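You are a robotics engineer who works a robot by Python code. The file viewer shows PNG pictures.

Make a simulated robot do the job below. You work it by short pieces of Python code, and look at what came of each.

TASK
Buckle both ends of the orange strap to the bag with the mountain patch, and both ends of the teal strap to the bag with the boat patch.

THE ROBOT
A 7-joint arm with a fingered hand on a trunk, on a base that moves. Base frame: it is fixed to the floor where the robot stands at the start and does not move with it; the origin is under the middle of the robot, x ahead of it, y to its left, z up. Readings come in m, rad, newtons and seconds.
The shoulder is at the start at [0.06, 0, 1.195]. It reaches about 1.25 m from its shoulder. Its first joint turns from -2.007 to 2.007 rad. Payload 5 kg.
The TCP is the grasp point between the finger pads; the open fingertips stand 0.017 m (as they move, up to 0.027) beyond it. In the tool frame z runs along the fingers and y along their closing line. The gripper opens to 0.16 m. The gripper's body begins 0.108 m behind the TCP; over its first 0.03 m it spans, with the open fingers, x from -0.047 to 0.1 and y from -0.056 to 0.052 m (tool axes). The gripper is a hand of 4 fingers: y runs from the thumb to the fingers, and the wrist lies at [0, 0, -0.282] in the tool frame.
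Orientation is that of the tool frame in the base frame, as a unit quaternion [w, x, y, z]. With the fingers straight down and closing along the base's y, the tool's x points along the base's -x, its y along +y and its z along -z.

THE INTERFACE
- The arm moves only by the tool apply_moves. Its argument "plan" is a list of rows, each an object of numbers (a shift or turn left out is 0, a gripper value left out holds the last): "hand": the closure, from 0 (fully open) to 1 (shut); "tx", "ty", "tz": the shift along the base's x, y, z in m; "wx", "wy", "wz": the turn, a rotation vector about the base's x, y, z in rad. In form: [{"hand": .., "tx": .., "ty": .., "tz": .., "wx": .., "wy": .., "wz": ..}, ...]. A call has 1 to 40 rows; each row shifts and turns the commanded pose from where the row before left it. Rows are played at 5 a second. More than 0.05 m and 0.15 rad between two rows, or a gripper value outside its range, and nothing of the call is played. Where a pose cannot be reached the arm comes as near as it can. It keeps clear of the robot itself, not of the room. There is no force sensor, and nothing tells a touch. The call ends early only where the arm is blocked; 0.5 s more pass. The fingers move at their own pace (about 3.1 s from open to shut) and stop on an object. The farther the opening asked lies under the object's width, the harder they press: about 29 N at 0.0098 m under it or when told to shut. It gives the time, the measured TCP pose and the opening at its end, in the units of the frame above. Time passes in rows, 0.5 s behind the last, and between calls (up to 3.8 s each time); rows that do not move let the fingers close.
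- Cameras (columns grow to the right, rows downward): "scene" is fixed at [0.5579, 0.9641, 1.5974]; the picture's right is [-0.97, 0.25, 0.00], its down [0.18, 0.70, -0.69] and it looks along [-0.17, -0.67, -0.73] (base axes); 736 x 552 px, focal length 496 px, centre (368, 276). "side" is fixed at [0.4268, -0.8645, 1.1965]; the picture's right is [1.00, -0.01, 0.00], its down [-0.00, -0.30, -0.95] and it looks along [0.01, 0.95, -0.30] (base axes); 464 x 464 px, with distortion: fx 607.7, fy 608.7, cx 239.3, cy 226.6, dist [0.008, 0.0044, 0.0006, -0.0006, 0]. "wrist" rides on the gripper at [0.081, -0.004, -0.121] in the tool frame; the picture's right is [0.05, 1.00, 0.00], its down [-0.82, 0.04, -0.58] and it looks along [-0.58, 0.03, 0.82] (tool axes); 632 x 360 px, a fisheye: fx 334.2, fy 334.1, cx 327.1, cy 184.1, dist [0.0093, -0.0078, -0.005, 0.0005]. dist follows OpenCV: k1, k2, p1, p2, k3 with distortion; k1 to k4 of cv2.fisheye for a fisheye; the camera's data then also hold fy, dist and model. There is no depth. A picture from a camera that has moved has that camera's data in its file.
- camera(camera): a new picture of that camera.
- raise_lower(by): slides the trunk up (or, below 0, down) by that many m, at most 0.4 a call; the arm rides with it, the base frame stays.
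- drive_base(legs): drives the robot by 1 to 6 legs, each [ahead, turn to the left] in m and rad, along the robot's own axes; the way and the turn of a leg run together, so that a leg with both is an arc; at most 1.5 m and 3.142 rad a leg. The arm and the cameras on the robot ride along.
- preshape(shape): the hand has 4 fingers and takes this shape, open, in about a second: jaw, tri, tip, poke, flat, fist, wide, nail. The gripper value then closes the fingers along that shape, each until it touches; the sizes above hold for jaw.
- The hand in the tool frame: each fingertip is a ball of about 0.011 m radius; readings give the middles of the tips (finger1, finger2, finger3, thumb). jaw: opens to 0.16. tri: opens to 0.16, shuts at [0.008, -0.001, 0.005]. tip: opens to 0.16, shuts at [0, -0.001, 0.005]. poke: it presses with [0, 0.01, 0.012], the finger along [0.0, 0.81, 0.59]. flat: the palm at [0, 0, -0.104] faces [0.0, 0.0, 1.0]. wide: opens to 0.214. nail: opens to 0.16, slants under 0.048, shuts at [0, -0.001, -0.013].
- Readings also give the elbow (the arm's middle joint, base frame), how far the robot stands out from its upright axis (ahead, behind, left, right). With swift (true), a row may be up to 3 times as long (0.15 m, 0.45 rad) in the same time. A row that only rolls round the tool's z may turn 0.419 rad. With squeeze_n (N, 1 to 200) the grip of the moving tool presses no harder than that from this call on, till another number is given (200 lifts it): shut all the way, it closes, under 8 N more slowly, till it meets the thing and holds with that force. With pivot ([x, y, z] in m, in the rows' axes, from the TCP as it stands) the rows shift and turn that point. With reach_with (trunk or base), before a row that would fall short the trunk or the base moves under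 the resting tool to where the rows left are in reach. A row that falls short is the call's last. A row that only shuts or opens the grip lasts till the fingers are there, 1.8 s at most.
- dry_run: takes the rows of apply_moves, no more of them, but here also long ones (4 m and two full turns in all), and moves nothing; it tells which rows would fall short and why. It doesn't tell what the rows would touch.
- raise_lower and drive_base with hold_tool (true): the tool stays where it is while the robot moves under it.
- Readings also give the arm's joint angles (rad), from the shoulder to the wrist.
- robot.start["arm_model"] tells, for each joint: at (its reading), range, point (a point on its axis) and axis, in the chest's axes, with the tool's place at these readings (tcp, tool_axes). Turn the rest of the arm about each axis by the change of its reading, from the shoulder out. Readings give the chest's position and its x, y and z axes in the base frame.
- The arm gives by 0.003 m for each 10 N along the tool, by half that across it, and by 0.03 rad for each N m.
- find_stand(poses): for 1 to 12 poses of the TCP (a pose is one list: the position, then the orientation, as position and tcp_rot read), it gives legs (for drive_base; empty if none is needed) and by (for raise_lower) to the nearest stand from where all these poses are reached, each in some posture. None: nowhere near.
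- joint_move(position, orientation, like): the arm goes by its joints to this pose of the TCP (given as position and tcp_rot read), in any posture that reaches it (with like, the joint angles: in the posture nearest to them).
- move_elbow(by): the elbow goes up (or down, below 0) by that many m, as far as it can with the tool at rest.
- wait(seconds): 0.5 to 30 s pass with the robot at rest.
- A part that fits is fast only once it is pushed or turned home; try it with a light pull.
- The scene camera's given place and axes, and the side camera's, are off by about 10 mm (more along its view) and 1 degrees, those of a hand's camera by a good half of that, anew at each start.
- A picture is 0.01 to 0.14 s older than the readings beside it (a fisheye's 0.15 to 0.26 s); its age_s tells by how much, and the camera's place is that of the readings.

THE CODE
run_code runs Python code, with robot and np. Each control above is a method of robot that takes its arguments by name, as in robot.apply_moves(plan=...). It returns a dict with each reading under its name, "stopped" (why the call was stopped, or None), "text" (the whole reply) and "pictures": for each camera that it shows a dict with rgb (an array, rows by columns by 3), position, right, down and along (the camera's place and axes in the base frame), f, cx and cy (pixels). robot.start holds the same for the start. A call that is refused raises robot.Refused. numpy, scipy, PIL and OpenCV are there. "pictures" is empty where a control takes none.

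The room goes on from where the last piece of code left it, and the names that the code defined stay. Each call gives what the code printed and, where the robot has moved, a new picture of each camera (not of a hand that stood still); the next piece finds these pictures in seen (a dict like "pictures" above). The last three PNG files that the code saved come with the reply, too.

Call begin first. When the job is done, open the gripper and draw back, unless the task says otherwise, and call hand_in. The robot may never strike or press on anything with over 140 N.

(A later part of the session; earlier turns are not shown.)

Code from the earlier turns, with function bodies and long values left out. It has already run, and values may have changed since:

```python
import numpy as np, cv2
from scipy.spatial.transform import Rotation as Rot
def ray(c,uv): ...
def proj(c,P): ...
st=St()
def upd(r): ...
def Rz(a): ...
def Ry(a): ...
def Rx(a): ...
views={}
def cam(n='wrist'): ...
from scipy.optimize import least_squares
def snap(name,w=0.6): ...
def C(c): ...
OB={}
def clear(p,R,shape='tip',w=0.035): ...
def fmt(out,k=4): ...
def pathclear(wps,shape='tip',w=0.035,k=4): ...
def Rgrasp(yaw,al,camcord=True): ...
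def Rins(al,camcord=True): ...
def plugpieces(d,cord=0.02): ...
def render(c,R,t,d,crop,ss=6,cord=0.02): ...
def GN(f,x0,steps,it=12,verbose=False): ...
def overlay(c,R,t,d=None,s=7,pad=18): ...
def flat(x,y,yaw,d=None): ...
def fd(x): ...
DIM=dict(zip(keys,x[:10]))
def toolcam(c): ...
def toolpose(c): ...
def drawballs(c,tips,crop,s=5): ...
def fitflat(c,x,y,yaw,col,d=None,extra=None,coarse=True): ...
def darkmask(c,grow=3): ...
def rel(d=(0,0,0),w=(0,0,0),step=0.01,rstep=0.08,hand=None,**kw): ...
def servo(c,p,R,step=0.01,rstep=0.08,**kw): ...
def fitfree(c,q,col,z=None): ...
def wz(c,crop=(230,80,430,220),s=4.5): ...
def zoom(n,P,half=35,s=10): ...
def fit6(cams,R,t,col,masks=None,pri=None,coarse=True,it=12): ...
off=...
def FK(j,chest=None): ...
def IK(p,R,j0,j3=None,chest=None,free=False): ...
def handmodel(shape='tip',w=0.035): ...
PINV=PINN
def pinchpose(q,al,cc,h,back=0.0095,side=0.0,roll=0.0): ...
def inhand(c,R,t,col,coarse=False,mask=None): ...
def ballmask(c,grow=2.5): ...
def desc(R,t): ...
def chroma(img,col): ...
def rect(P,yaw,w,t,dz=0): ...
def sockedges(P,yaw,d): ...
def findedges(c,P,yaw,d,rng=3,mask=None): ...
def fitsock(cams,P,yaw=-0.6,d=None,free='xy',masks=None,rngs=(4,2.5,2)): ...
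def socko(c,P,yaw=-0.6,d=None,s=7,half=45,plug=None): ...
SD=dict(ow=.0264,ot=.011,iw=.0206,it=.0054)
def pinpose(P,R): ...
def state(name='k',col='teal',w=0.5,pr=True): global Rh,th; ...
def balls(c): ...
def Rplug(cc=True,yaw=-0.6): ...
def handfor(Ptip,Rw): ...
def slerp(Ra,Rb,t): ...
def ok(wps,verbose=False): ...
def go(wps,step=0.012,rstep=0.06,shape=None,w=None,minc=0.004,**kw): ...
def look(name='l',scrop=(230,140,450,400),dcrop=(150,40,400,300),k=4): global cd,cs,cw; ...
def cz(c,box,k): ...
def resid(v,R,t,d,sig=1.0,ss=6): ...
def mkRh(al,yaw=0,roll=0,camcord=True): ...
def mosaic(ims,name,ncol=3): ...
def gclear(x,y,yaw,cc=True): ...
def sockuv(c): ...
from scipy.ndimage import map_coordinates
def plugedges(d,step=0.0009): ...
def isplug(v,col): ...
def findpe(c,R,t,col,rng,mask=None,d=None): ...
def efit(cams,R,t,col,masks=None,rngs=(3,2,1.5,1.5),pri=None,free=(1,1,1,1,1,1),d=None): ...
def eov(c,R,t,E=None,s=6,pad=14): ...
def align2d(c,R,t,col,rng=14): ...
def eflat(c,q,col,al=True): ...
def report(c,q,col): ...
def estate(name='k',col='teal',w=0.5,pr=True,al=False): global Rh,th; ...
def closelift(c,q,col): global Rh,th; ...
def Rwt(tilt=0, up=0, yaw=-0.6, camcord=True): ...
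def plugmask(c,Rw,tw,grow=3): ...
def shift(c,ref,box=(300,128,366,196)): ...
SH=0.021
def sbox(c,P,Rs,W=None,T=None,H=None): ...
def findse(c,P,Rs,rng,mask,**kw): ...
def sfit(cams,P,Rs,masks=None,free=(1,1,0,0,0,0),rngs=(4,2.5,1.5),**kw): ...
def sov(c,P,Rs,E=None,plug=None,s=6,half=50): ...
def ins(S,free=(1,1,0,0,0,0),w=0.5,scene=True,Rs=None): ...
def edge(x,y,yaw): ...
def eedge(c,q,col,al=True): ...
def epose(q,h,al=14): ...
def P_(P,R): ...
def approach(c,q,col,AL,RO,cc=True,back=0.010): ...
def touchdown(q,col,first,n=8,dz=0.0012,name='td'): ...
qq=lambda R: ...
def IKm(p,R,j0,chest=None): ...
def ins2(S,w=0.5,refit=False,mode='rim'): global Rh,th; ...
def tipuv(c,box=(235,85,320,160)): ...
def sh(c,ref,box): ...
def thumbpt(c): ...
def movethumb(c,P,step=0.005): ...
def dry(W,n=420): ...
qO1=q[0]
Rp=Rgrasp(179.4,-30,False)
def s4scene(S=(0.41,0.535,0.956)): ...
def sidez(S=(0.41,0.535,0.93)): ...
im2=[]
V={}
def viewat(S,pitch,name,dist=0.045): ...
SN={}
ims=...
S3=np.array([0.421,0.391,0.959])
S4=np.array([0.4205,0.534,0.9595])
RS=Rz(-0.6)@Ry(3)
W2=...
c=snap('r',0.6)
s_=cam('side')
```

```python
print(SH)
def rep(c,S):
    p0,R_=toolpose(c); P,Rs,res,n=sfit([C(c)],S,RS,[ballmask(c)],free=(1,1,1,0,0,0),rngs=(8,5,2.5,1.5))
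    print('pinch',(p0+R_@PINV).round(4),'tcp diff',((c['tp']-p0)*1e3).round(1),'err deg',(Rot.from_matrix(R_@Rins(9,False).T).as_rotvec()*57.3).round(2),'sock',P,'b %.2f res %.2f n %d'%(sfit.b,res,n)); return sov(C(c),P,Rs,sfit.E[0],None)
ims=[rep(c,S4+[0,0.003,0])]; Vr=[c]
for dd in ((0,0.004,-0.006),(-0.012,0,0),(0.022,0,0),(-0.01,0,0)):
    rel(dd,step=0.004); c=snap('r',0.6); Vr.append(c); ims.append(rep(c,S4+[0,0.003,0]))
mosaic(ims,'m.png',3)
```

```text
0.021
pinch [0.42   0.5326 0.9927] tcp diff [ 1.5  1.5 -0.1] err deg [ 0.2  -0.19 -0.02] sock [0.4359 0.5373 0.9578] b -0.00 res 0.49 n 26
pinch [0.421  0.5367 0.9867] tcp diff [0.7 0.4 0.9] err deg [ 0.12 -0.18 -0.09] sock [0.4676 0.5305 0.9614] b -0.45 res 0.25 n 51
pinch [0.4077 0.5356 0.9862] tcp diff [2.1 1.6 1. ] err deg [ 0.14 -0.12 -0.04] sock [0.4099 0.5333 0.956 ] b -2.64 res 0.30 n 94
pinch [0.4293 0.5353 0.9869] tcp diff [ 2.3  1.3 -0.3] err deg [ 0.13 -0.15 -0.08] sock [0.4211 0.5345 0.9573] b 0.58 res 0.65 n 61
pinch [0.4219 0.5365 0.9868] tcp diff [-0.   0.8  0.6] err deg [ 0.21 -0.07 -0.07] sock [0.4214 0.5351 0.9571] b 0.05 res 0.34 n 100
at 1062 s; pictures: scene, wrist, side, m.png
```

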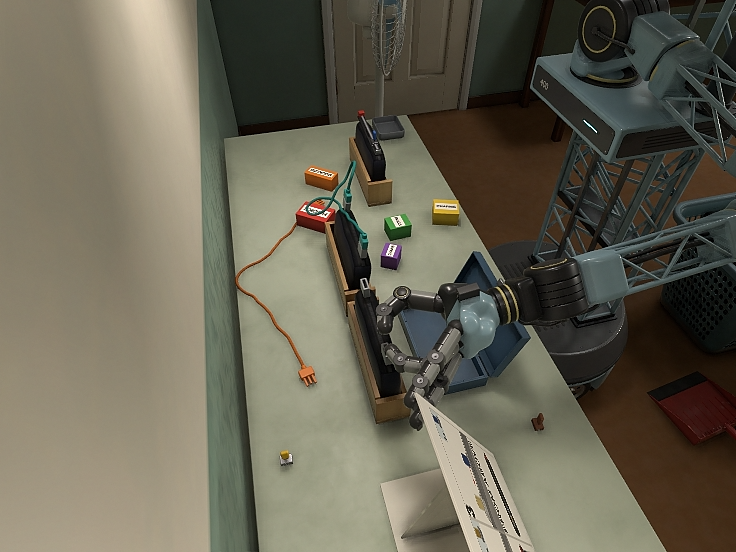

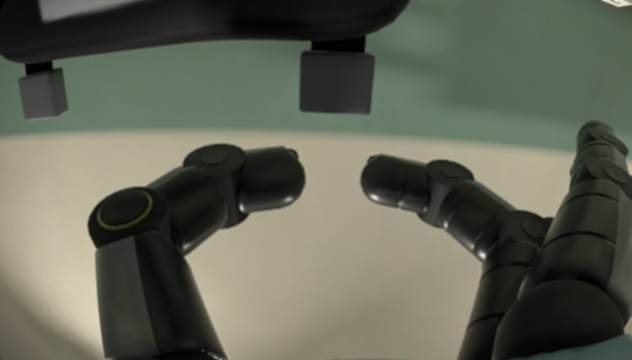

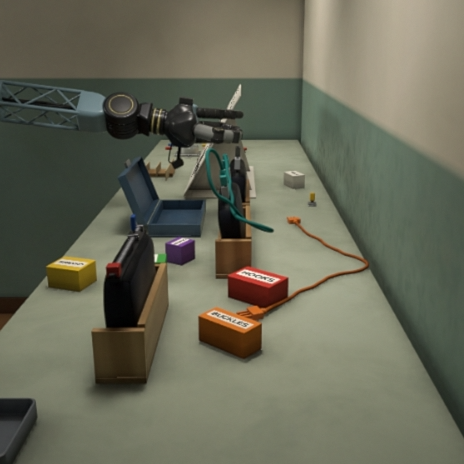

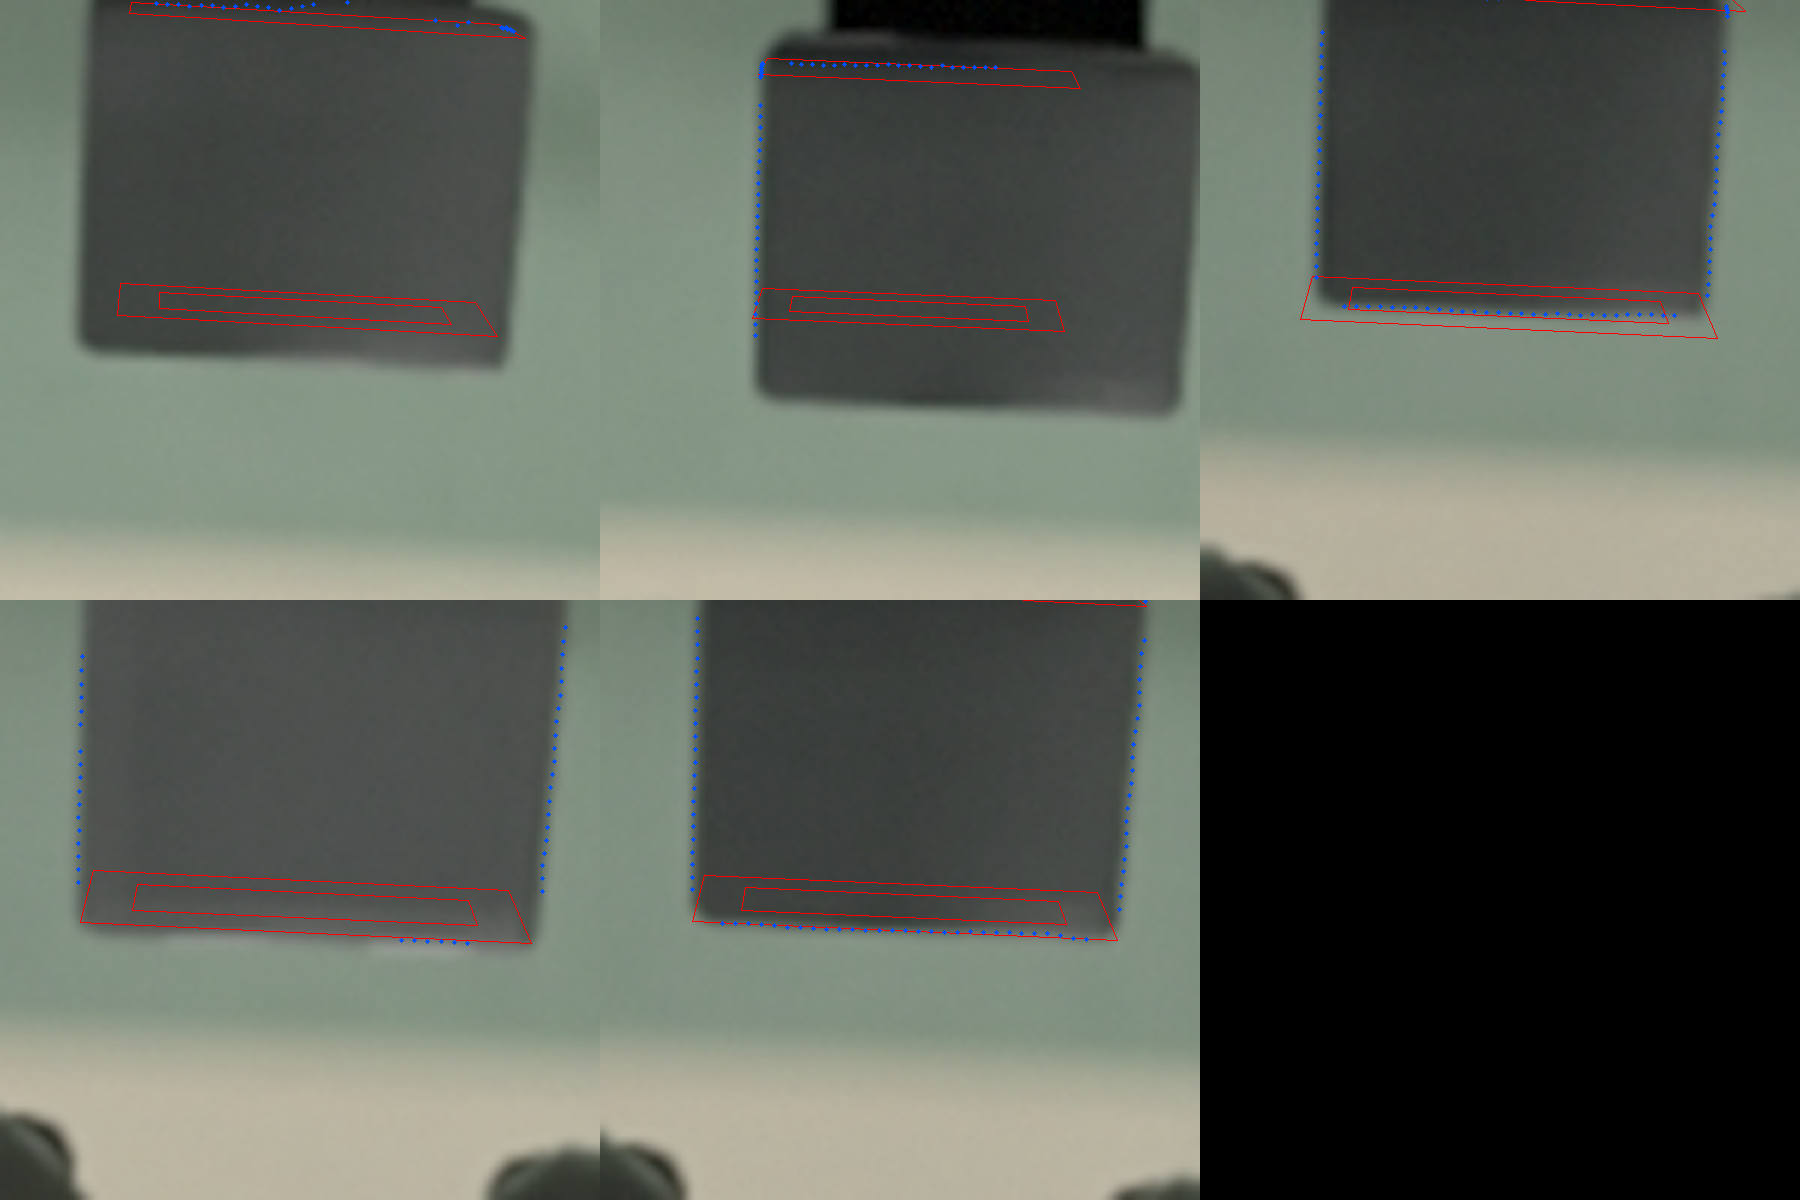

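```python
def lowpts(ow=None):
    ow=ow or SD['ow']; t=-SD['ot']/2+0.0005
    z=-np.arange(0.0025,0.017,0.0007); y=np.arange(-0.011,0.0111,0.0007)
    P=np.r_[np.c_[0*z+t,0*z-ow/2,z],np.c_[0*z+t,0*z+ow/2,z],np.c_[0*y-SD['ot']/2,y,0*y]]
    N=np.r_[np.tile([0,-1,0],(len(z),1)),np.tile([0,1,0],(len(z),1)),np.tile([0,0,1],(len(y),1))]
    K=np.r_[0*z,0*z+1,0*y+2].astype(int)
    return P,N,K
def greenness(c):
    im=c['rgb'].astype(np.float32); return im[...,1]*1.6-im[...,0]*0.6
def lowsock(c,P0,mask=None,search=18,ow=None,free=(1,1,1),pr=False):
    cc=C(c); G=greenness(c); Gs=cv2.GaussianBlur(G,(0,0),1.0); Pp,N,K=lowpts(ow); P=np.array(P0,float); fr=np.array(free,float)
    def geom(P):
        X=P+Pp@RS.T; uv=proj(cc,X); n=proj(cc,X+1e-4*N@RS.T)-uv; return uv,n/np.linalg.norm(n,axis=1)[:,None]
    smp=lambda I,q:map_coordinates(I,q[...,::-1].reshape(-1,2).T,order=1,mode='nearest').reshape(q.shape[:-1])
    if search:
        best=(-1e9,); o=cc['position']; g=np.stack(np.meshgrid(np.arange(-search,search+1),np.arange(-search,search+1)),-1).reshape(-1,1,2)
        for dd in (np.arange(-0.009,0.0091,0.003) if free[0] else [0]):
            P1=o+(P-o)*(1+dd/np.linalg.norm(P-o)); uv,n=geom(P1); e=smp(Gs,uv+g+1.5*n)-smp(Gs,uv+g-1.5*n)
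            sc=sum(np.sqrt(np.maximum(e[:,K==k].mean(1),0)) for k in range(3)); i=sc.argmax()
            if sc[i]>best[0]: best=(sc[i],P1,g[i,0])
        _,P1,sh=best; o,dn=ray(cc,proj(cc,P1)[0]+sh); P=o+dn*np.linalg.norm(P1-o)
    for rng in (2.5,1.5):
        uv,n=geom(P); s=np.arange(-rng-2,rng+2.01,0.25); tg=np.c_[n[:,1],-n[:,0]]
        prf=np.mean([smp(G,uv[:,None]+s[None,:,None]*n[:,None]+o*tg[:,None]) for o in (-.6,0,.6)],0); g=prf[:,6:]-prf[:,:-6]; sg=s[3:-3]; E=[]
        for i in range(len(uv)):
            j=np.argmax(np.where(abs(sg)<=rng,g[i],-99))
            if g[i,j]<8: continue
            w=np.maximum(0,g[i,max(0,j-5):j+6]-0.5*g[i,j]); m=uv[i]+n[i]*(w@sg[max(0,j-5):j+6])/w.sum()
            if mask is not None and not mask[int(round(m[1])),int(round(m[0]))]: continue
            E.append((i,m))
        I=np.array([e[0] for e in E]); M=np.array([e[1] for e in E]); Pb=P.copy()
        def f(x): 
            R_=RS@Rx(x[3]*1000); return np.r_[((proj(cc,Pb+x[:3]+Pp[I]@R_.T)-M)*n[I]).sum(1),x[:3]*20,x[3]*50,(Pb+x[:3]-P0)*(1-fr)*1e5]
        r=least_squares(f,np.zeros(4),loss='soft_l1',f_scale=0.25,x_scale=1e-3); P=Pb+r.x[:3]
    lowsock.E=[Pp[I],M,n[I]]; lowsock.roll=r.x[3]*1000; lowsock.n=np.bincount(K[I],minlength=3); lowsock.res=np.sqrt(np.mean(r.fun[:len(I)]**2))
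    return P
ims=[]
for c in Vr:
    P=lowsock(c,S4,ballmask(c)); p0,R_=toolpose(c); print(P,'using tcp reading',(P-p0+c['tp']).round(4),round(lowsock.roll,2),lowsock.n,round(lowsock.res,2)); ims.append(sov(C(c),P,RS,lowsock.E,None,s=4,half=65))
mosaic(ims,'m.png',3)
```

```text
[0.419  0.5353 0.9571] using tcp reading [0.4205 0.5368 0.957 ] -0.38 [21 21 32] 0.16
[0.4203 0.5347 0.9571] using tcp reading [0.421  0.5351 0.9581] -0.2 [21 21 32] 0.13
[0.4193 0.5336 0.957 ] using tcp reading [0.4214 0.5352 0.958 ] -0.34 [21 21 32] 0.15
[0.4189 0.5345 0.9572] using tcp reading [0.4212 0.5358 0.9569] -0.48 [21 21 32] 0.19
[0.4211 0.5351 0.9571] using tcp reading [0.4211 0.5359 0.9577] -0.21 [21 21 32] 0.16
at 1062 s; pictures: m.png
```

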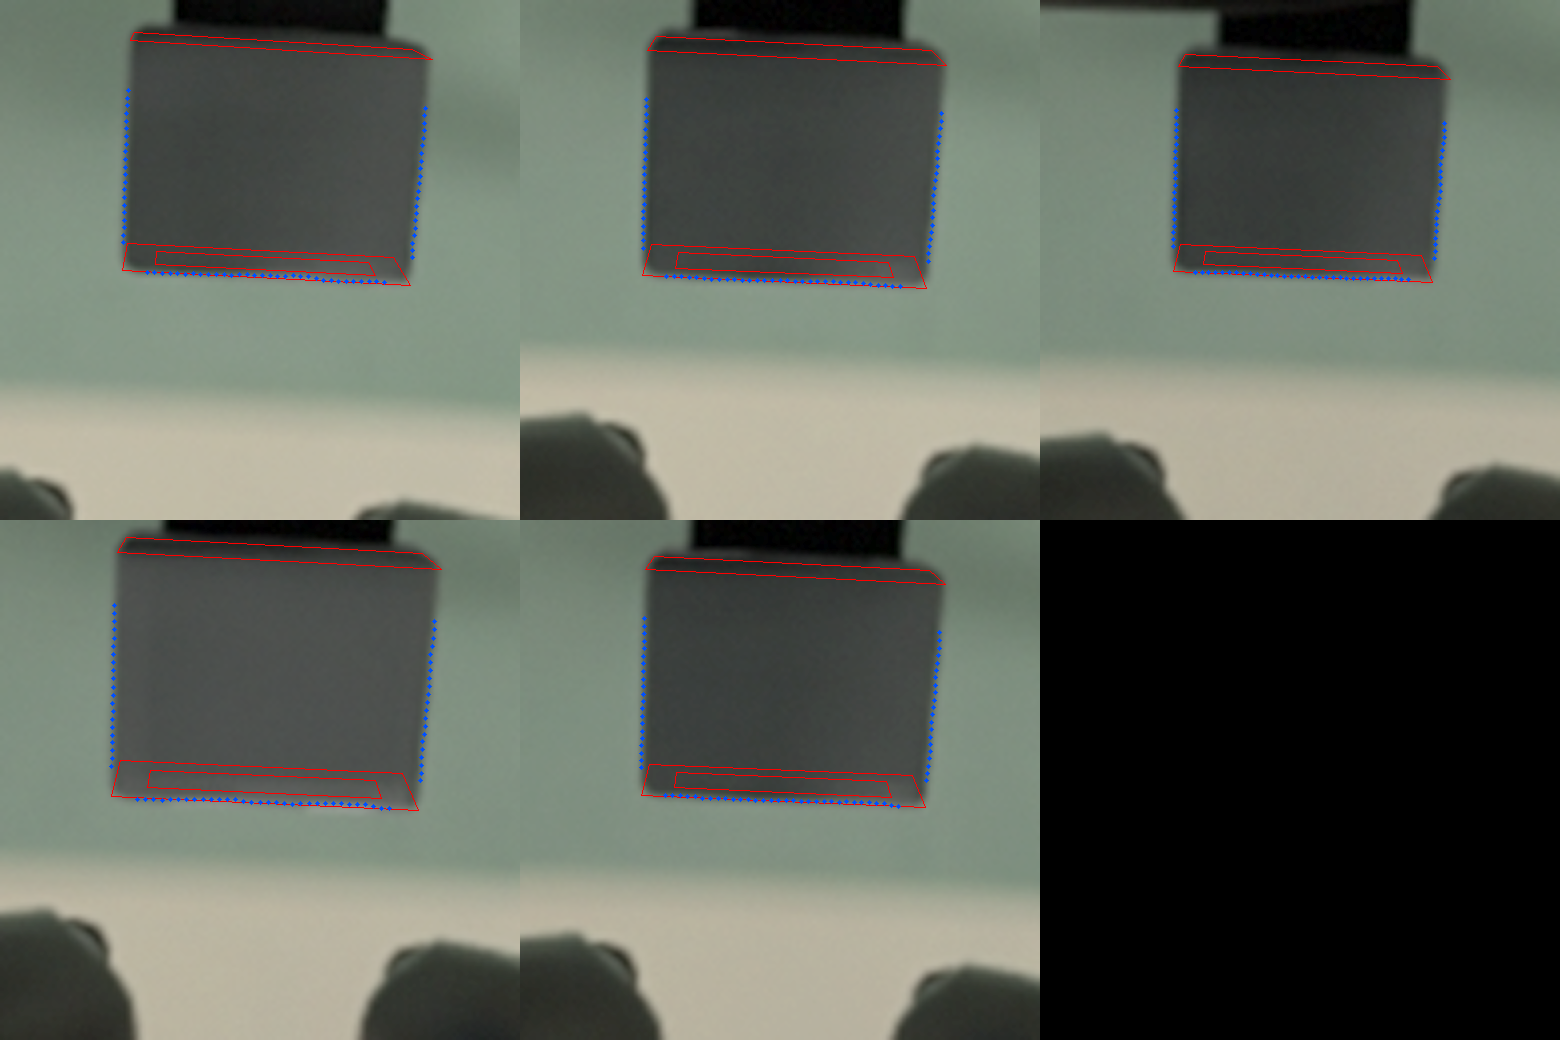

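```python
S4=np.array([0.421,0.535,0.9575]); S3=np.array([0.421,0.391,0.9572])
for yw in (104,110,116,122):
    for x in (0.526,0.531,0.536):
        p,R=pinchpose((x,0.45,yw),11,False,0,0.010,0,3.0)
        d=clear(p,R,'nail',0.036); d.pop('table'); print(yw,x,'pinch',(p+R@PINV).round(3),fmt(d,4))
c=views['o1a']
s_=cam('scene'); mosaic([wz(views['sa'],(150,0,520,200),4)],'m.png',1)
```

```text
104 0.526 pinch [0.528 0.44  0.812] standM -0.004(thumb), bagM 0.002(thumb), wall 0.007(sparetip), S3 0.042(palm)
104 0.531 pinch [0.533 0.44  0.812] standM 0.001(thumb), wall 0.002(sparetip), bagM 0.007(thumb), S3 0.046(palm)
104 0.536 pinch [0.538 0.44  0.812] wall -0.003(sparetip), standM 0.006(thumb), bagM 0.012(thumb), S3 0.051(palm)
110 0.526 pinch [0.529 0.441 0.812] standM 0.000(thumb), bagM 0.006(thumb), wall 0.006(sparetip), S3 0.043(palm)
110 0.531 pinch [0.534 0.441 0.812] wall 0.001(sparetip), standM 0.005(thumb), bagM 0.011(thumb), S3 0.048(palm)
110 0.536 pinch [0.539 0.441 0.812] wall -0.004(sparetip), standM 0.010(thumb), bagM 0.016(thumb), S3 0.053(palm)
116 0.526 pinch [0.53  0.441 0.812] standM 0.005(thumb), wall 0.007(sparetip), bagM 0.011(thumb), S3 0.045(palm)
116 0.531 pinch [0.535 0.441 0.812] wall 0.002(sparetip), standM 0.010(thumb), bagM 0.016(thumb), S3 0.050(palm)
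116 0.536 pinch [0.54  0.441 0.812] wall -0.003(sparetip), standM 0.015(thumb), bagM 0.021(thumb), S3 0.055(palm)
122 0.526 pinch [0.531 0.442 0.812] wall 0.010(sparetip), standM 0.011(thumb), bagM 0.017(thumb), S3 0.048(palm)
122 0.531 pinch [0.536 0.442 0.812] wall 0.005(sparetip), standM 0.016(thumb), bagM 0.022(thumb), slider 0.050(sparetip)
122 0.536 pinch [0.541 0.442 0.812] wall -0.000(sparetip), standM 0.021(thumb), bagM 0.027(thumb), slider 0.050(sparetip)
at 1062 s; pictures: m.png
```

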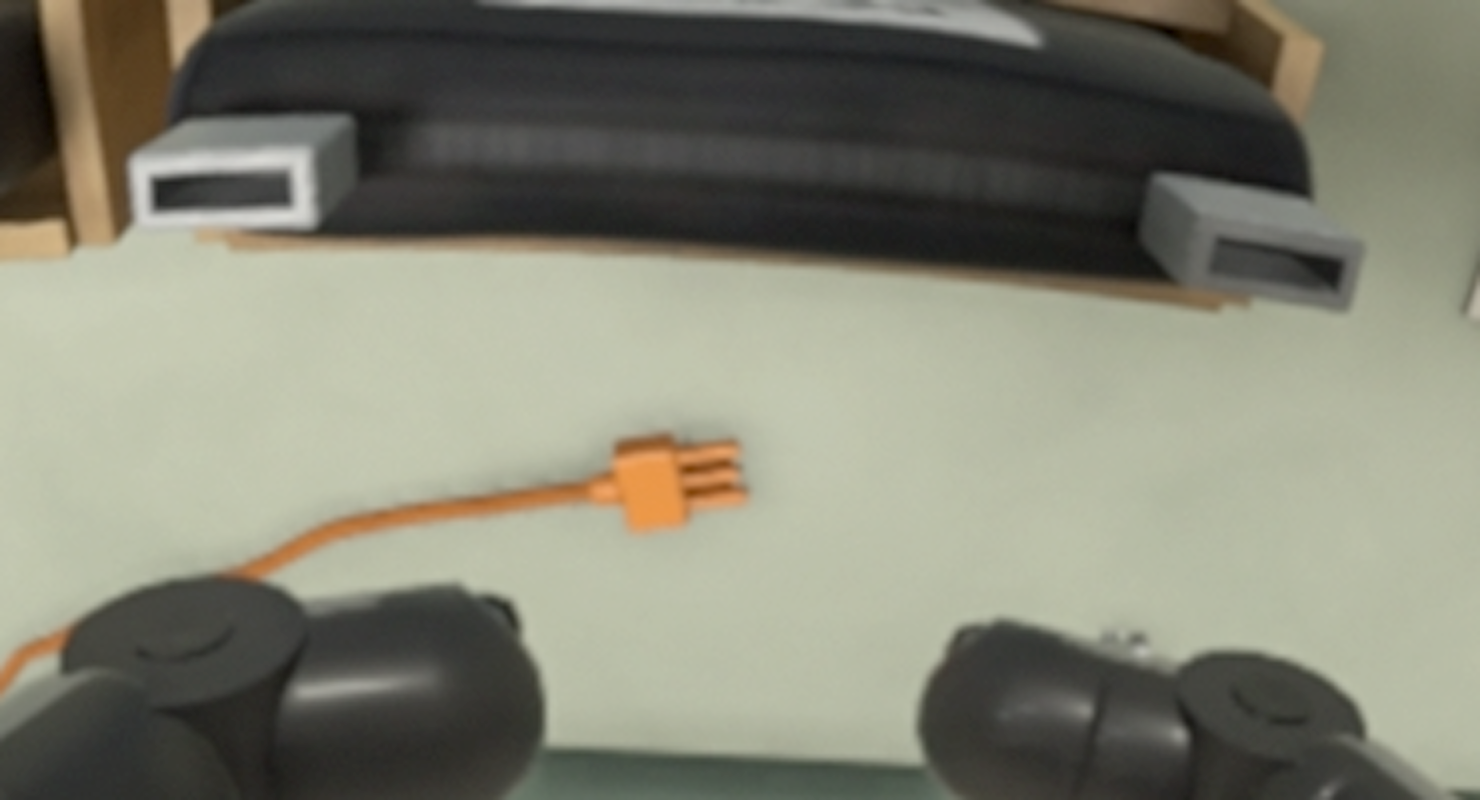

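```python
upd(robot.apply_moves(plan=[{'hand':0.72}],squeeze_n=24))
Rp=Rgrasp(140,6,False)@Rx(-2.5); c=snap('a',0.5); Ff=c['tips'][1]+off; print(Ff)
fp=lambda P:(np.array(P)-Rp@Ff,Rp)
W2=[pinpose((0.43,0.515,1.03),Rins(20,False)),pinpose((0.50,0.47,1.05),Rins(45,False)),pinpose((0.55,0.44,1.0),Rgrasp(170,-15,False)),pinpose((0.552,0.43,0.92),Rp),fp((0.579,0.453,0.845))]
pathclear(W2+[fp((0.579,0.453,0.813)),fp((0.553,0.451,0.813))],'nail',0.045,k=4)
go(W2,step=0.02); c=snap('a',0.6); print(st.r['joint angles']); q=eflat(c,qO1,'orange'); print(q)
```

```text
[ 0.0009  0.0331 -0.0111]
 leg 0 board 0.019(sparetip), S4 0.022(thumbtip), lid 0.040(wrist), bagM 0.046(thumb)
 leg 1 board 0.033(sparetip), S4 0.061(fingertip), S3 0.076(thumb), bagM 0.081(spare)
 leg 2 wall 0.064(sparetip), S4 0.086(spare), board 0.097(sparetip), bagM 0.097(sparetip)
 leg 3 wall 0.008(sparetip), bagM 0.057(thumb), S3 0.066(thumb), standM 0.070(thumb)
 leg 4 wall 0.003(sparetip), table 0.033(thumb), slider 0.043(sparetip), bagM 0.045(cam)
 leg 5 table 0.001(thumb), wall 0.003(sparetip), bagM 0.033(cam), slider 0.038(sparetip)
 leg 6 table 0.001(thumb), wall 0.003(sparetip), bagM 0.008(cam), standM 0.025(thumb)
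[-0.702, 1.382, -0.768, 0.775, -2.204, -1.234, 2.389]
(array([  0.5484,   0.4565, 101.0705]), 0.47691048675794884, 158)
at 1072 s; pictures: scene, wrist, side
```

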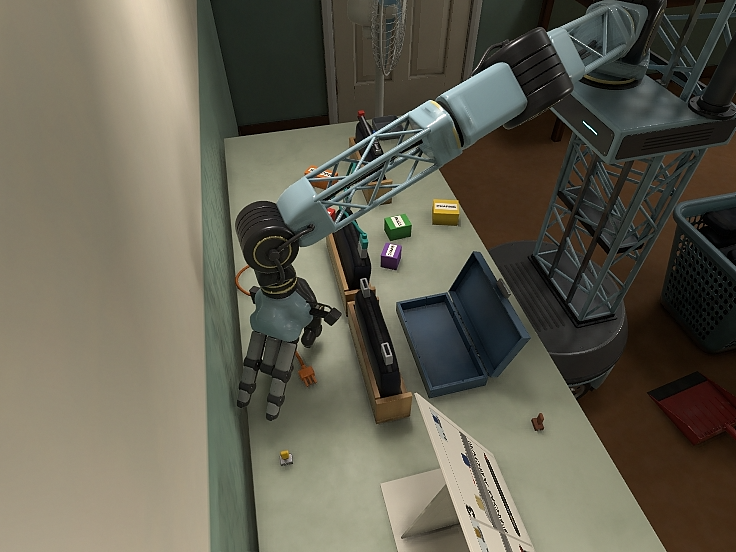

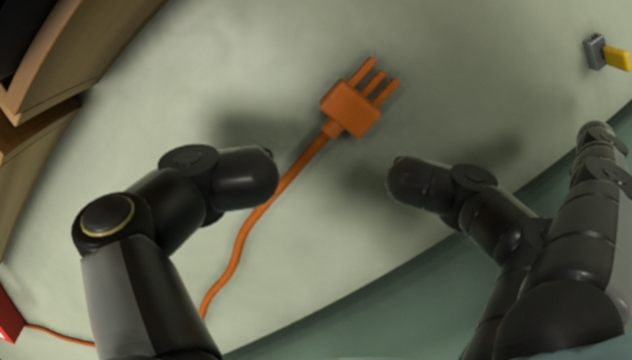

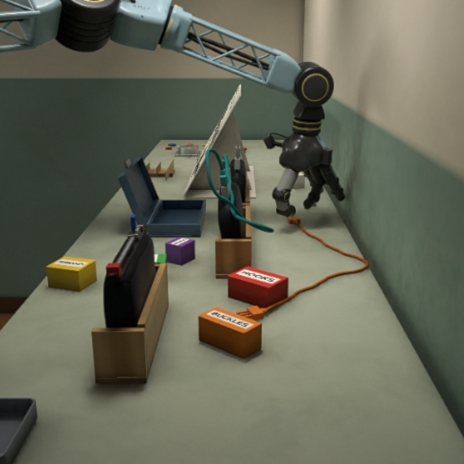

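```python
qO1=q[0]
Rp=Rgrasp(138,4,False)@Rx(0.7)
W2=[fp((0.5765,0.455,0.83)),fp((0.5765,0.455,0.8142))]
pathclear(W2+[fp((0.555,0.452,0.8142))],'nail',0.045,k=4)
go(W2,step=0.005,rstep=0.04); c=snap('a',0.5); p0,R_=toolpose(c); print([(p0+R_@(t+off)).round(4) for t in c['tips']]); q=eflat(c,qO1,'orange'); print(q); ims=[wz(c,(230,60,470,240),2.5)]
for i in range(2):
    rel((-0.008,-0.001,0),step=0.003); c=snap('a',0.5); q=eflat(c,q[0]+[-0.006,0,2],'orange'); print(q); ims.append(wz(c,(230,60,470,240),2.5))
mosaic(ims,'m.png',3)
```

```text
leg 0 wall 0.003(sparetip), table 0.019(sparetip), bagM 0.037(cam), slider 0.037(sparetip)
 leg 1 table 0.003(sparetip), wall 0.004(sparetip), bagM 0.032(cam), slider 0.037(sparetip)
 leg 2 table 0.003(sparetip), wall 0.004(sparetip), bagM 0.011(cam), standM 0.024(thumb)
[array([0.618 , 0.5416, 0.8195]), array([0.5783, 0.4522, 0.8154]), array([0.6617, 0.5003, 0.8138]), array([0.5326, 0.4022, 0.8174])]
(array([  0.5477,   0.4543, 101.6471]), 0.4504413354543776, 176)
(array([  0.5455,   0.4536, 102.5557]), 0.5379199143888342, 171)
(array([  0.5375,   0.4492, 105.4448]), 0.4956492632982324, 152)
at 1077 s; pictures: scene, wrist, side, m.png
```

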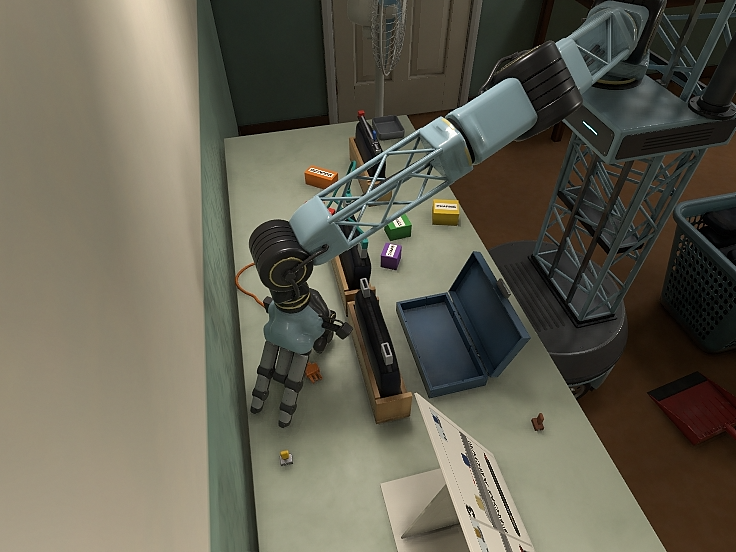

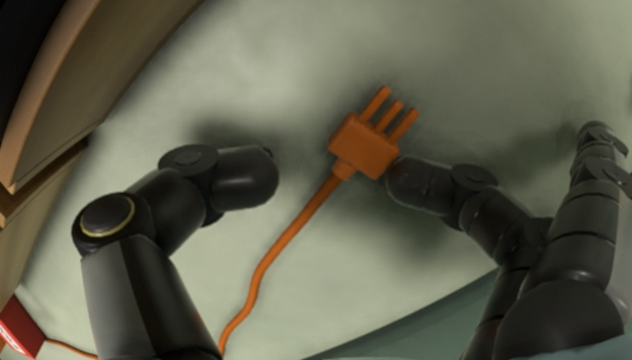

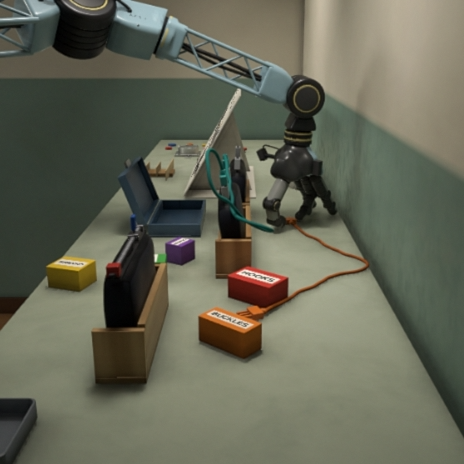

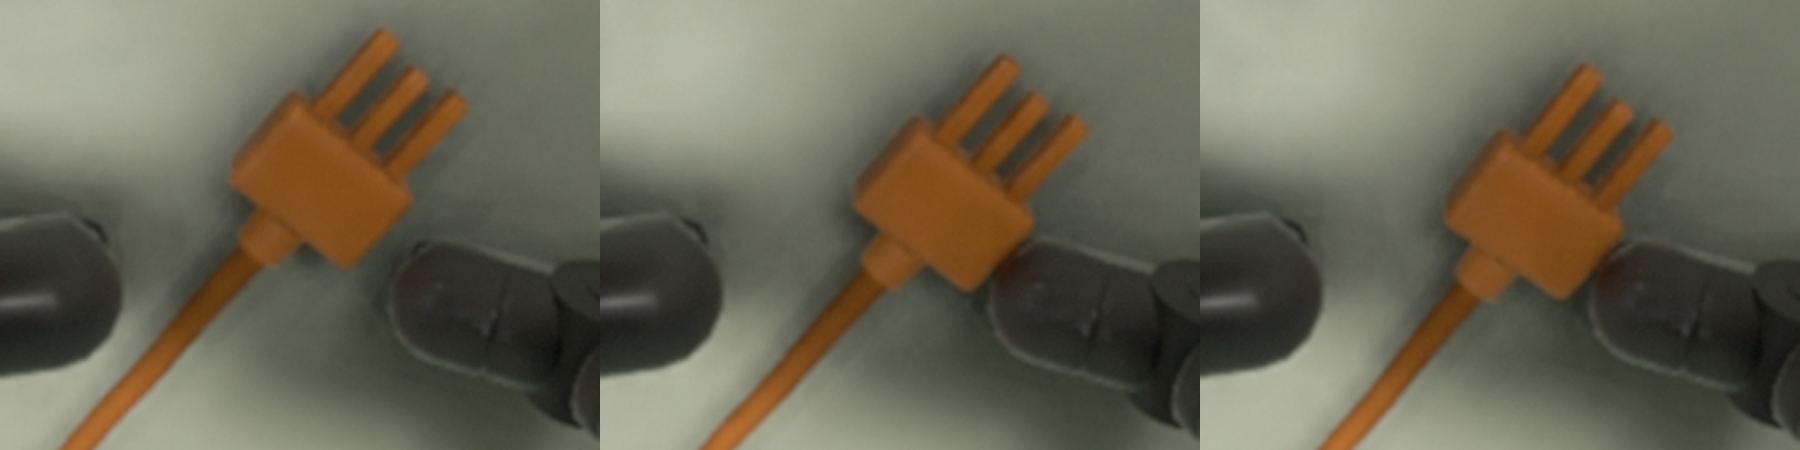

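```python
rel((-0.009,0,0),step=0.003); c=snap('a',0.5); q=eflat(c,q[0]+[-0.009,0,2],'orange'); print(q)
rel((0.004,0,0),step=0.003); rel((0.003,0,0.03),step=0.006); c=snap('a',0.5); q=eflat(c,q[0],'orange'); print(q); qO1=q[0]
upd(robot.apply_moves(plan=[{'hand':0.76}],squeeze_n=24))
for dy in (6,9,12):
    p,R=pinchpose(qO1+[0,0,dy],10,False,0,0.010,0,3.0); d=clear(p,R,'nail',0.036); d.pop('table'); print(dy,(p+R@PINV).round(4),fmt(d,4))
```

```text
(array([  0.5286,   0.4461, 108.4135]), 0.5793501908187121, 154)
(array([  0.5302,   0.4464, 108.0826]), 0.5582833660919191, 160)
6 [0.5343 0.4372 0.8115] wall 0.003(sparetip), standM 0.007(thumb), bagM 0.013(thumb), S3 0.048(palm)
9 [0.5347 0.4375 0.8115] wall 0.004(sparetip), standM 0.010(thumb), bagM 0.016(thumb), S3 0.049(palm)
12 [0.5352 0.4377 0.8115] wall 0.005(sparetip), standM 0.013(thumb), bagM 0.019(thumb), S3 0.050(palm)
at 1082 s; pictures: scene, wrist, side
```

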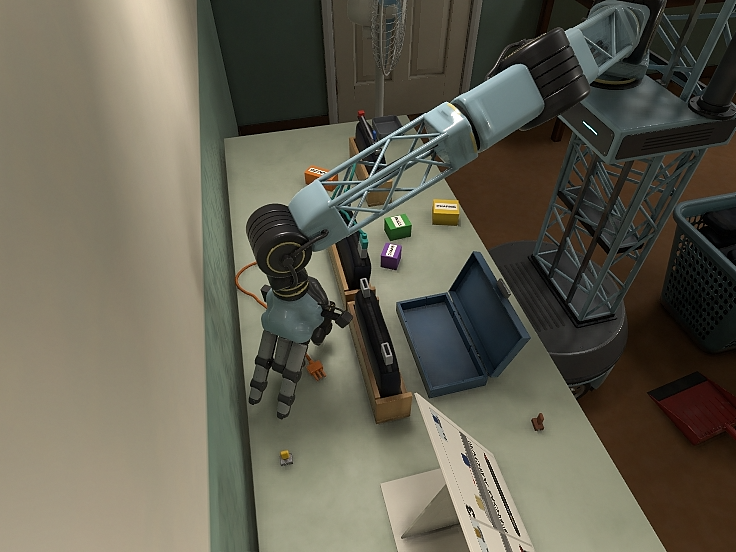

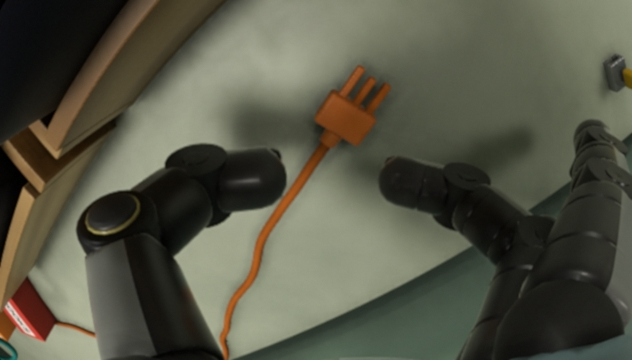

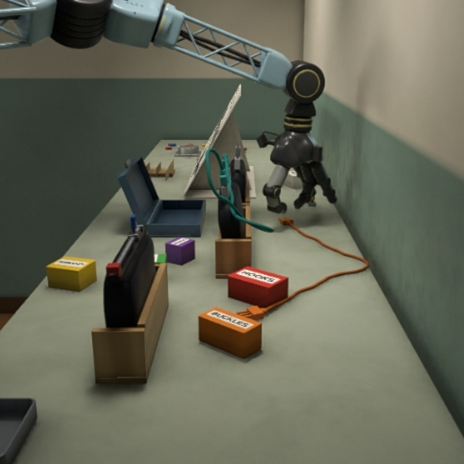

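```python
AL,RO,DY=10,2.8,4
def pp(q,h,back=0.0098,side=-0.0005): return pinchpose(q+[0,0,DY],AL,False,h,back,side,RO)
W2=[pinpose((0.532,0.437,0.865),Rgrasp(126,7,False)@Rx(-2)),pp(qO1,0.04)]
pathclear(W2+[pp(qO1,0)],'nail',0.036,k=4); go(W2,step=0.008,rstep=0.06)
c=snap('h',0.5); q=eflat(c,qO1,'orange')[0]; q=report(c,q,'orange'); print(st.r['joint angles'])
WC=[pinpose((0.532,0.437,0.85),Rgrasp(113,6,False)@Rx(-2)),pinpose((0.535,0.45,0.93),Rgrasp(135,-15,False)),pinpose((0.52,0.48,1.02),Rgrasp(165,-50,False)),pinpose((0.46,0.52,1.02),Rins(15,False)),pinpose((0.423,0.535,0.997),Rins(7,False))]
pathclear(WC,'nail',0.02,k=4); print(dry(WC))
```

```text
leg 0 wall 0.012(sparetip), bagM 0.020(thumb), standM 0.023(thumb), table 0.032(sparetip)
 leg 1 wall 0.003(sparetip), standM 0.011(thumb), bagM 0.011(thumb), table 0.040(thumb)
 leg 2 table 0.000(thumb), wall 0.003(sparetip), standM 0.005(thumb), bagM 0.011(thumb)
q [  0.5285   0.4461 107.6543] rms 0.26 n 212 pinch: back 0.0128 right 0.0003 z 0.8527 hand yaw -67.9 uv [329.2  120.16] tcpz 0.8407
[-0.785, 1.318, -0.801, 0.988, -2.066, -1.147, 2.74]
 leg 0 wall 0.004(sparetip), standM 0.012(thumb), bagM 0.013(thumb), table 0.027(sparein)
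 leg 1 wall 0.005(sparetip), standM 0.012(thumb), bagM 0.013(thumb), table 0.027(sparein)
 leg 2 wall 0.020(sparetip), S3 0.039(thumb), bagM 0.040(thumb), S4 0.044(cam)
 leg 3 board 0.047(sparetip), S4 0.049(sparein), bagM 0.058(cam), S3 0.072(thumb)
 leg 4 board 0.017(sparetip), S4 0.028(thumbtip), lid 0.041(wrist), bagM 0.048(sparein)
every row is in reach
at 1085 s; pictures: scene, wrist, side
```

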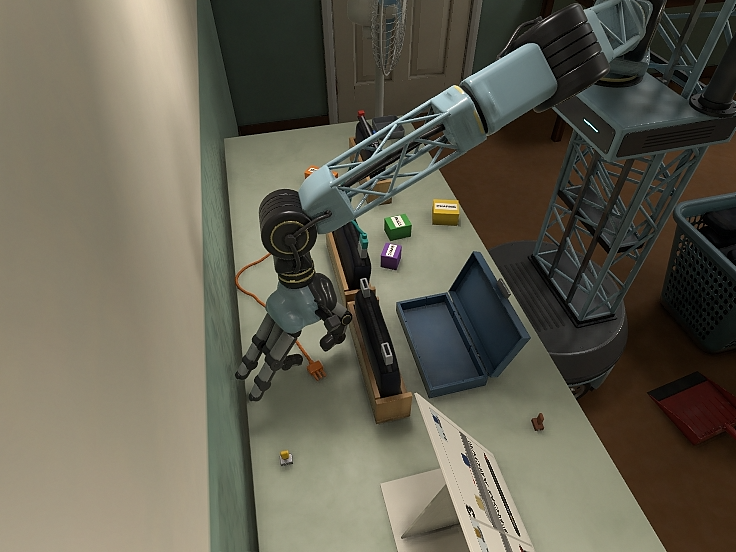

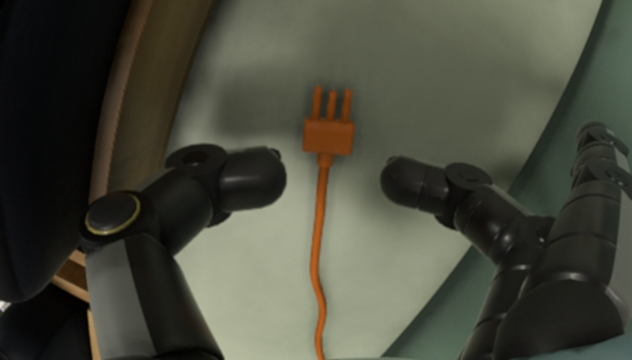

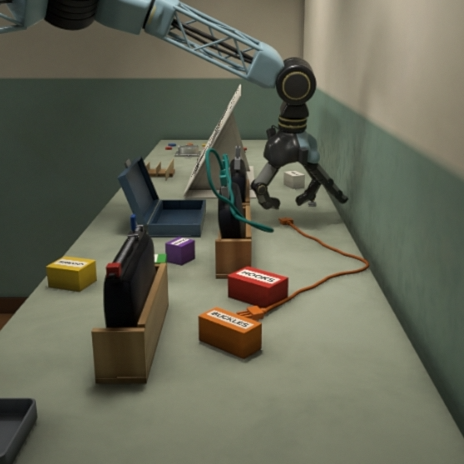

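```python
Vt=[c]
p,Rq=pp(q,0.014); servo(c,p,Rq,step=0.005,rstep=0.04); c=snap('h',0.5); q=eflat(c,q,'orange')[0]; q=report(c,q,'orange'); Vt.append(c)
p,Rq=pp(q,0.004); servo(c,p,Rq,step=0.003); c=snap('h',0.5); q=eflat(c,q,'orange')[0]; q=report(c,q,'orange'); Vt.append(c)
findpe0=findpe
CH=np.array([0,1.,0])
def findpe(c,R,t,col,rng,mask=None,d=None):
    if col!='orange' or CH is None: return findpe0(c,R,t,col,rng,mask,d)
    d=d or DIM; P,T,K=plugedges(d); X=t+P@R.T; uv=proj(c,X); uv2=proj(c,X+1e-4*T@R.T); tg=uv2-uv; ln=np.linalg.norm(tg,axis=1); tg/=ln[:,None]+1e-12
    nn=np.c_[tg[:,1],-tg[:,0]]; crop=(int(uv[:,0].min())-25,int(uv[:,1].min())-25,int(uv[:,0].max())+25,int(uv[:,1].max())+25); ss=6
    lab=render(c,R,t,d,crop,ss,0)>0
    def ins_(q): q=np.round((q-crop[:2]+.5)*ss-.5).astype(int); return lab[q[:,1],q[:,0]]
    a,b=ins_(uv+0.5*nn),ins_(uv-0.5*nn); sel=(a!=b)&(ln>0.3*np.median(ln)); nn[a]*=-1
    sel&=~ins_(uv+2.2*nn)
    im=c['rgb'].astype(np.float32); G=im@CH; H,Wd=G.shape; s=np.arange(-rng-3,rng+3.01,0.25); out=[]; O=isplug(im,col)
    for i in np.where(sel)[0]:
        q=uv[i]+s[:,None]*nn[i]
        if q.min()<1 or q[:,0].max()>Wd-2 or q[:,1].max()>H-2: continue
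        pr=np.mean([map_coordinates(G,(q+o*tg[i])[:,::-1].T,order=1) for o in(-.6,0,.6)],0); tl=map_coordinates(O,q[:,::-1].T,order=1)
        g=pr[6:]-pr[:-6]; sg=s[3:-3]
        cand=[j for j in range(1,len(g)-1) if abs(sg[j])<=rng and g[j]>=g[j-1] and g[j]>g[j+1] and g[j]>5 and tl[j+3-7]>0.15 and tl[j+3+7]<tl[j+3-7]-0.08]
        if not cand: continue
        j=max(cand,key=lambda j:g[j]*np.exp(-(sg[j]/(1.5*rng))**2)); w=np.maximum(0,g[max(0,j-7):j+8]-0.5*g[j]); e=(w@sg[max(0,j-7):j+8])/w.sum()
        m=uv[i]+e*nn[i]
        if mask is not None and not mask[int(round(m[1])),int(round(m[0]))]: continue
        out.append((P[i],m,nn[i],K[i]))
    return [np.array(x) for x in zip(*out)] if out else None
for CH in (None,np.array([-0.6,1.6,0]),np.array([-0.5,0.5,1.]),np.array([-1,1,0.]),np.array([-1,0,1.]),np.array([0,0,1.])):
    print(CH)
    for cc in Vt+[views['o1a']]:
        q_=eflat(cc,qO1 if cc is not views['o1a'] else np.array([0.5477,0.4532,100.4]),'orange')[0]
        R_,t_,rms,n=efit([C(cc)],*flat(*q_),'orange',[ballmask(cc,1.5)]); print('   z %.4f pitch %.1f roll %.1f rms %.2f n %d b'%(t_[2],np.degrees(R_[2,1]),np.degrees(R_[2,0]),rms,n),efit.b.round(2))
```

```text
q [  0.5289   0.4454 107.683 ] rms 0.45 n 214 pinch: back 0.0086 right 0.0011 z 0.8254 hand yaw -68.4 uv [330.19 142.61] tcpz 0.8130
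q [  0.5292   0.4468 107.7647] rms 0.41 n 187 pinch: back 0.0090 right -0.0005 z 0.8137 hand yaw -68.3 uv [335.57 150.56] tcpz 0.8028
None
   z 0.8045 pitch -0.4 roll 1.6 rms 0.25 n 233 b [0.47 0.48]
   z 0.8059 pitch 1.9 roll 0.8 rms 0.43 n 230 b [0.4  0.47]
   z 0.8061 pitch 1.6 roll -2.2 rms 0.38 n 175 b [0.12 0.07]
   z 0.8136 pitch 1.5 roll -4.9 rms 0.44 n 175 b [-0.62 -0.81]
[-0.6  1.6  0. ]
   z 0.8027 pitch -9.9 roll 1.8 rms 0.47 n 200 b [0.98 1.17]
   z 0.8028 pitch -6.3 roll 0.7 rms 0.45 n 178 b [0.78 1.04]
   z 0.8040 pitch -1.0 roll -1.0 rms 0.44 n 170 b [0.05 0.93]
   z 0.8047 pitch 1.6 roll -0.1 rms 0.32 n 162 b [0.4  0.72]
[-0.5  0.5  1. ]
   z 0.8036 pitch -7.6 roll 2.3 rms 0.37 n 248 b [0.67 0.88]
   z 0.8042 pitch -2.1 roll 0.8 rms 0.42 n 224 b [0.4  0.84]
   z 0.8043 pitch -0.0 roll -1.0 rms 0.39 n 184 b [-0.02  0.62]
   z 0.8057 pitch 1.4 roll -0.2 rms 0.26 n 184 b [0.08 0.44]
[-1.  1.  0.]
   z 0.8036 pitch -1.5 roll 1.9 rms 0.22 n 234 b [0.61 0.74]
   z 0.8054 pitch 2.1 roll 0.6 rms 0.35 n 226 b [0.59 0.73]
   z 0.8049 pitch 1.4 roll -1.5 rms 0.29 n 186 b [0.33 0.44]
   z 0.8090 pitch 1.8 roll -2.2 rms 0.23 n 192 b [-0.3  -0.03]
[-1.  0.  1.]
   z 0.8037 pitch -1.9 roll 2.0 rms 0.22 n 236 b [0.47 0.58]
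   z 0.8052 pitch 1.7 roll 0.9 rms 0.35 n 233 b [0.45 0.6 ]
   z 0.8048 pitch 1.2 roll -1.5 rms 0.29 n 185 b [0.16 0.26]
   z 0.8089 pitch 1.9 roll -2.3 rms 0.26 n 193 b [-0.52 -0.15]
[0. 0. 1.]
   z 0.8031 pitch -10.5 roll 2.0 rms 0.51 n 221 b [0.75 0.82]
   z 0.8029 pitch -8.3 roll 1.7 rms 0.44 n 210 b [0.36 0.83]
   z 0.8037 pitch -2.8 roll -1.9 rms 0.43 n 174 b [-0.36  0.62]
   z 0.8046 pitch 3.1 roll -0.3 rms 0.36 n 161 b [0.22 0.63]
at 1089 s; pictures: scene, wrist, side
```

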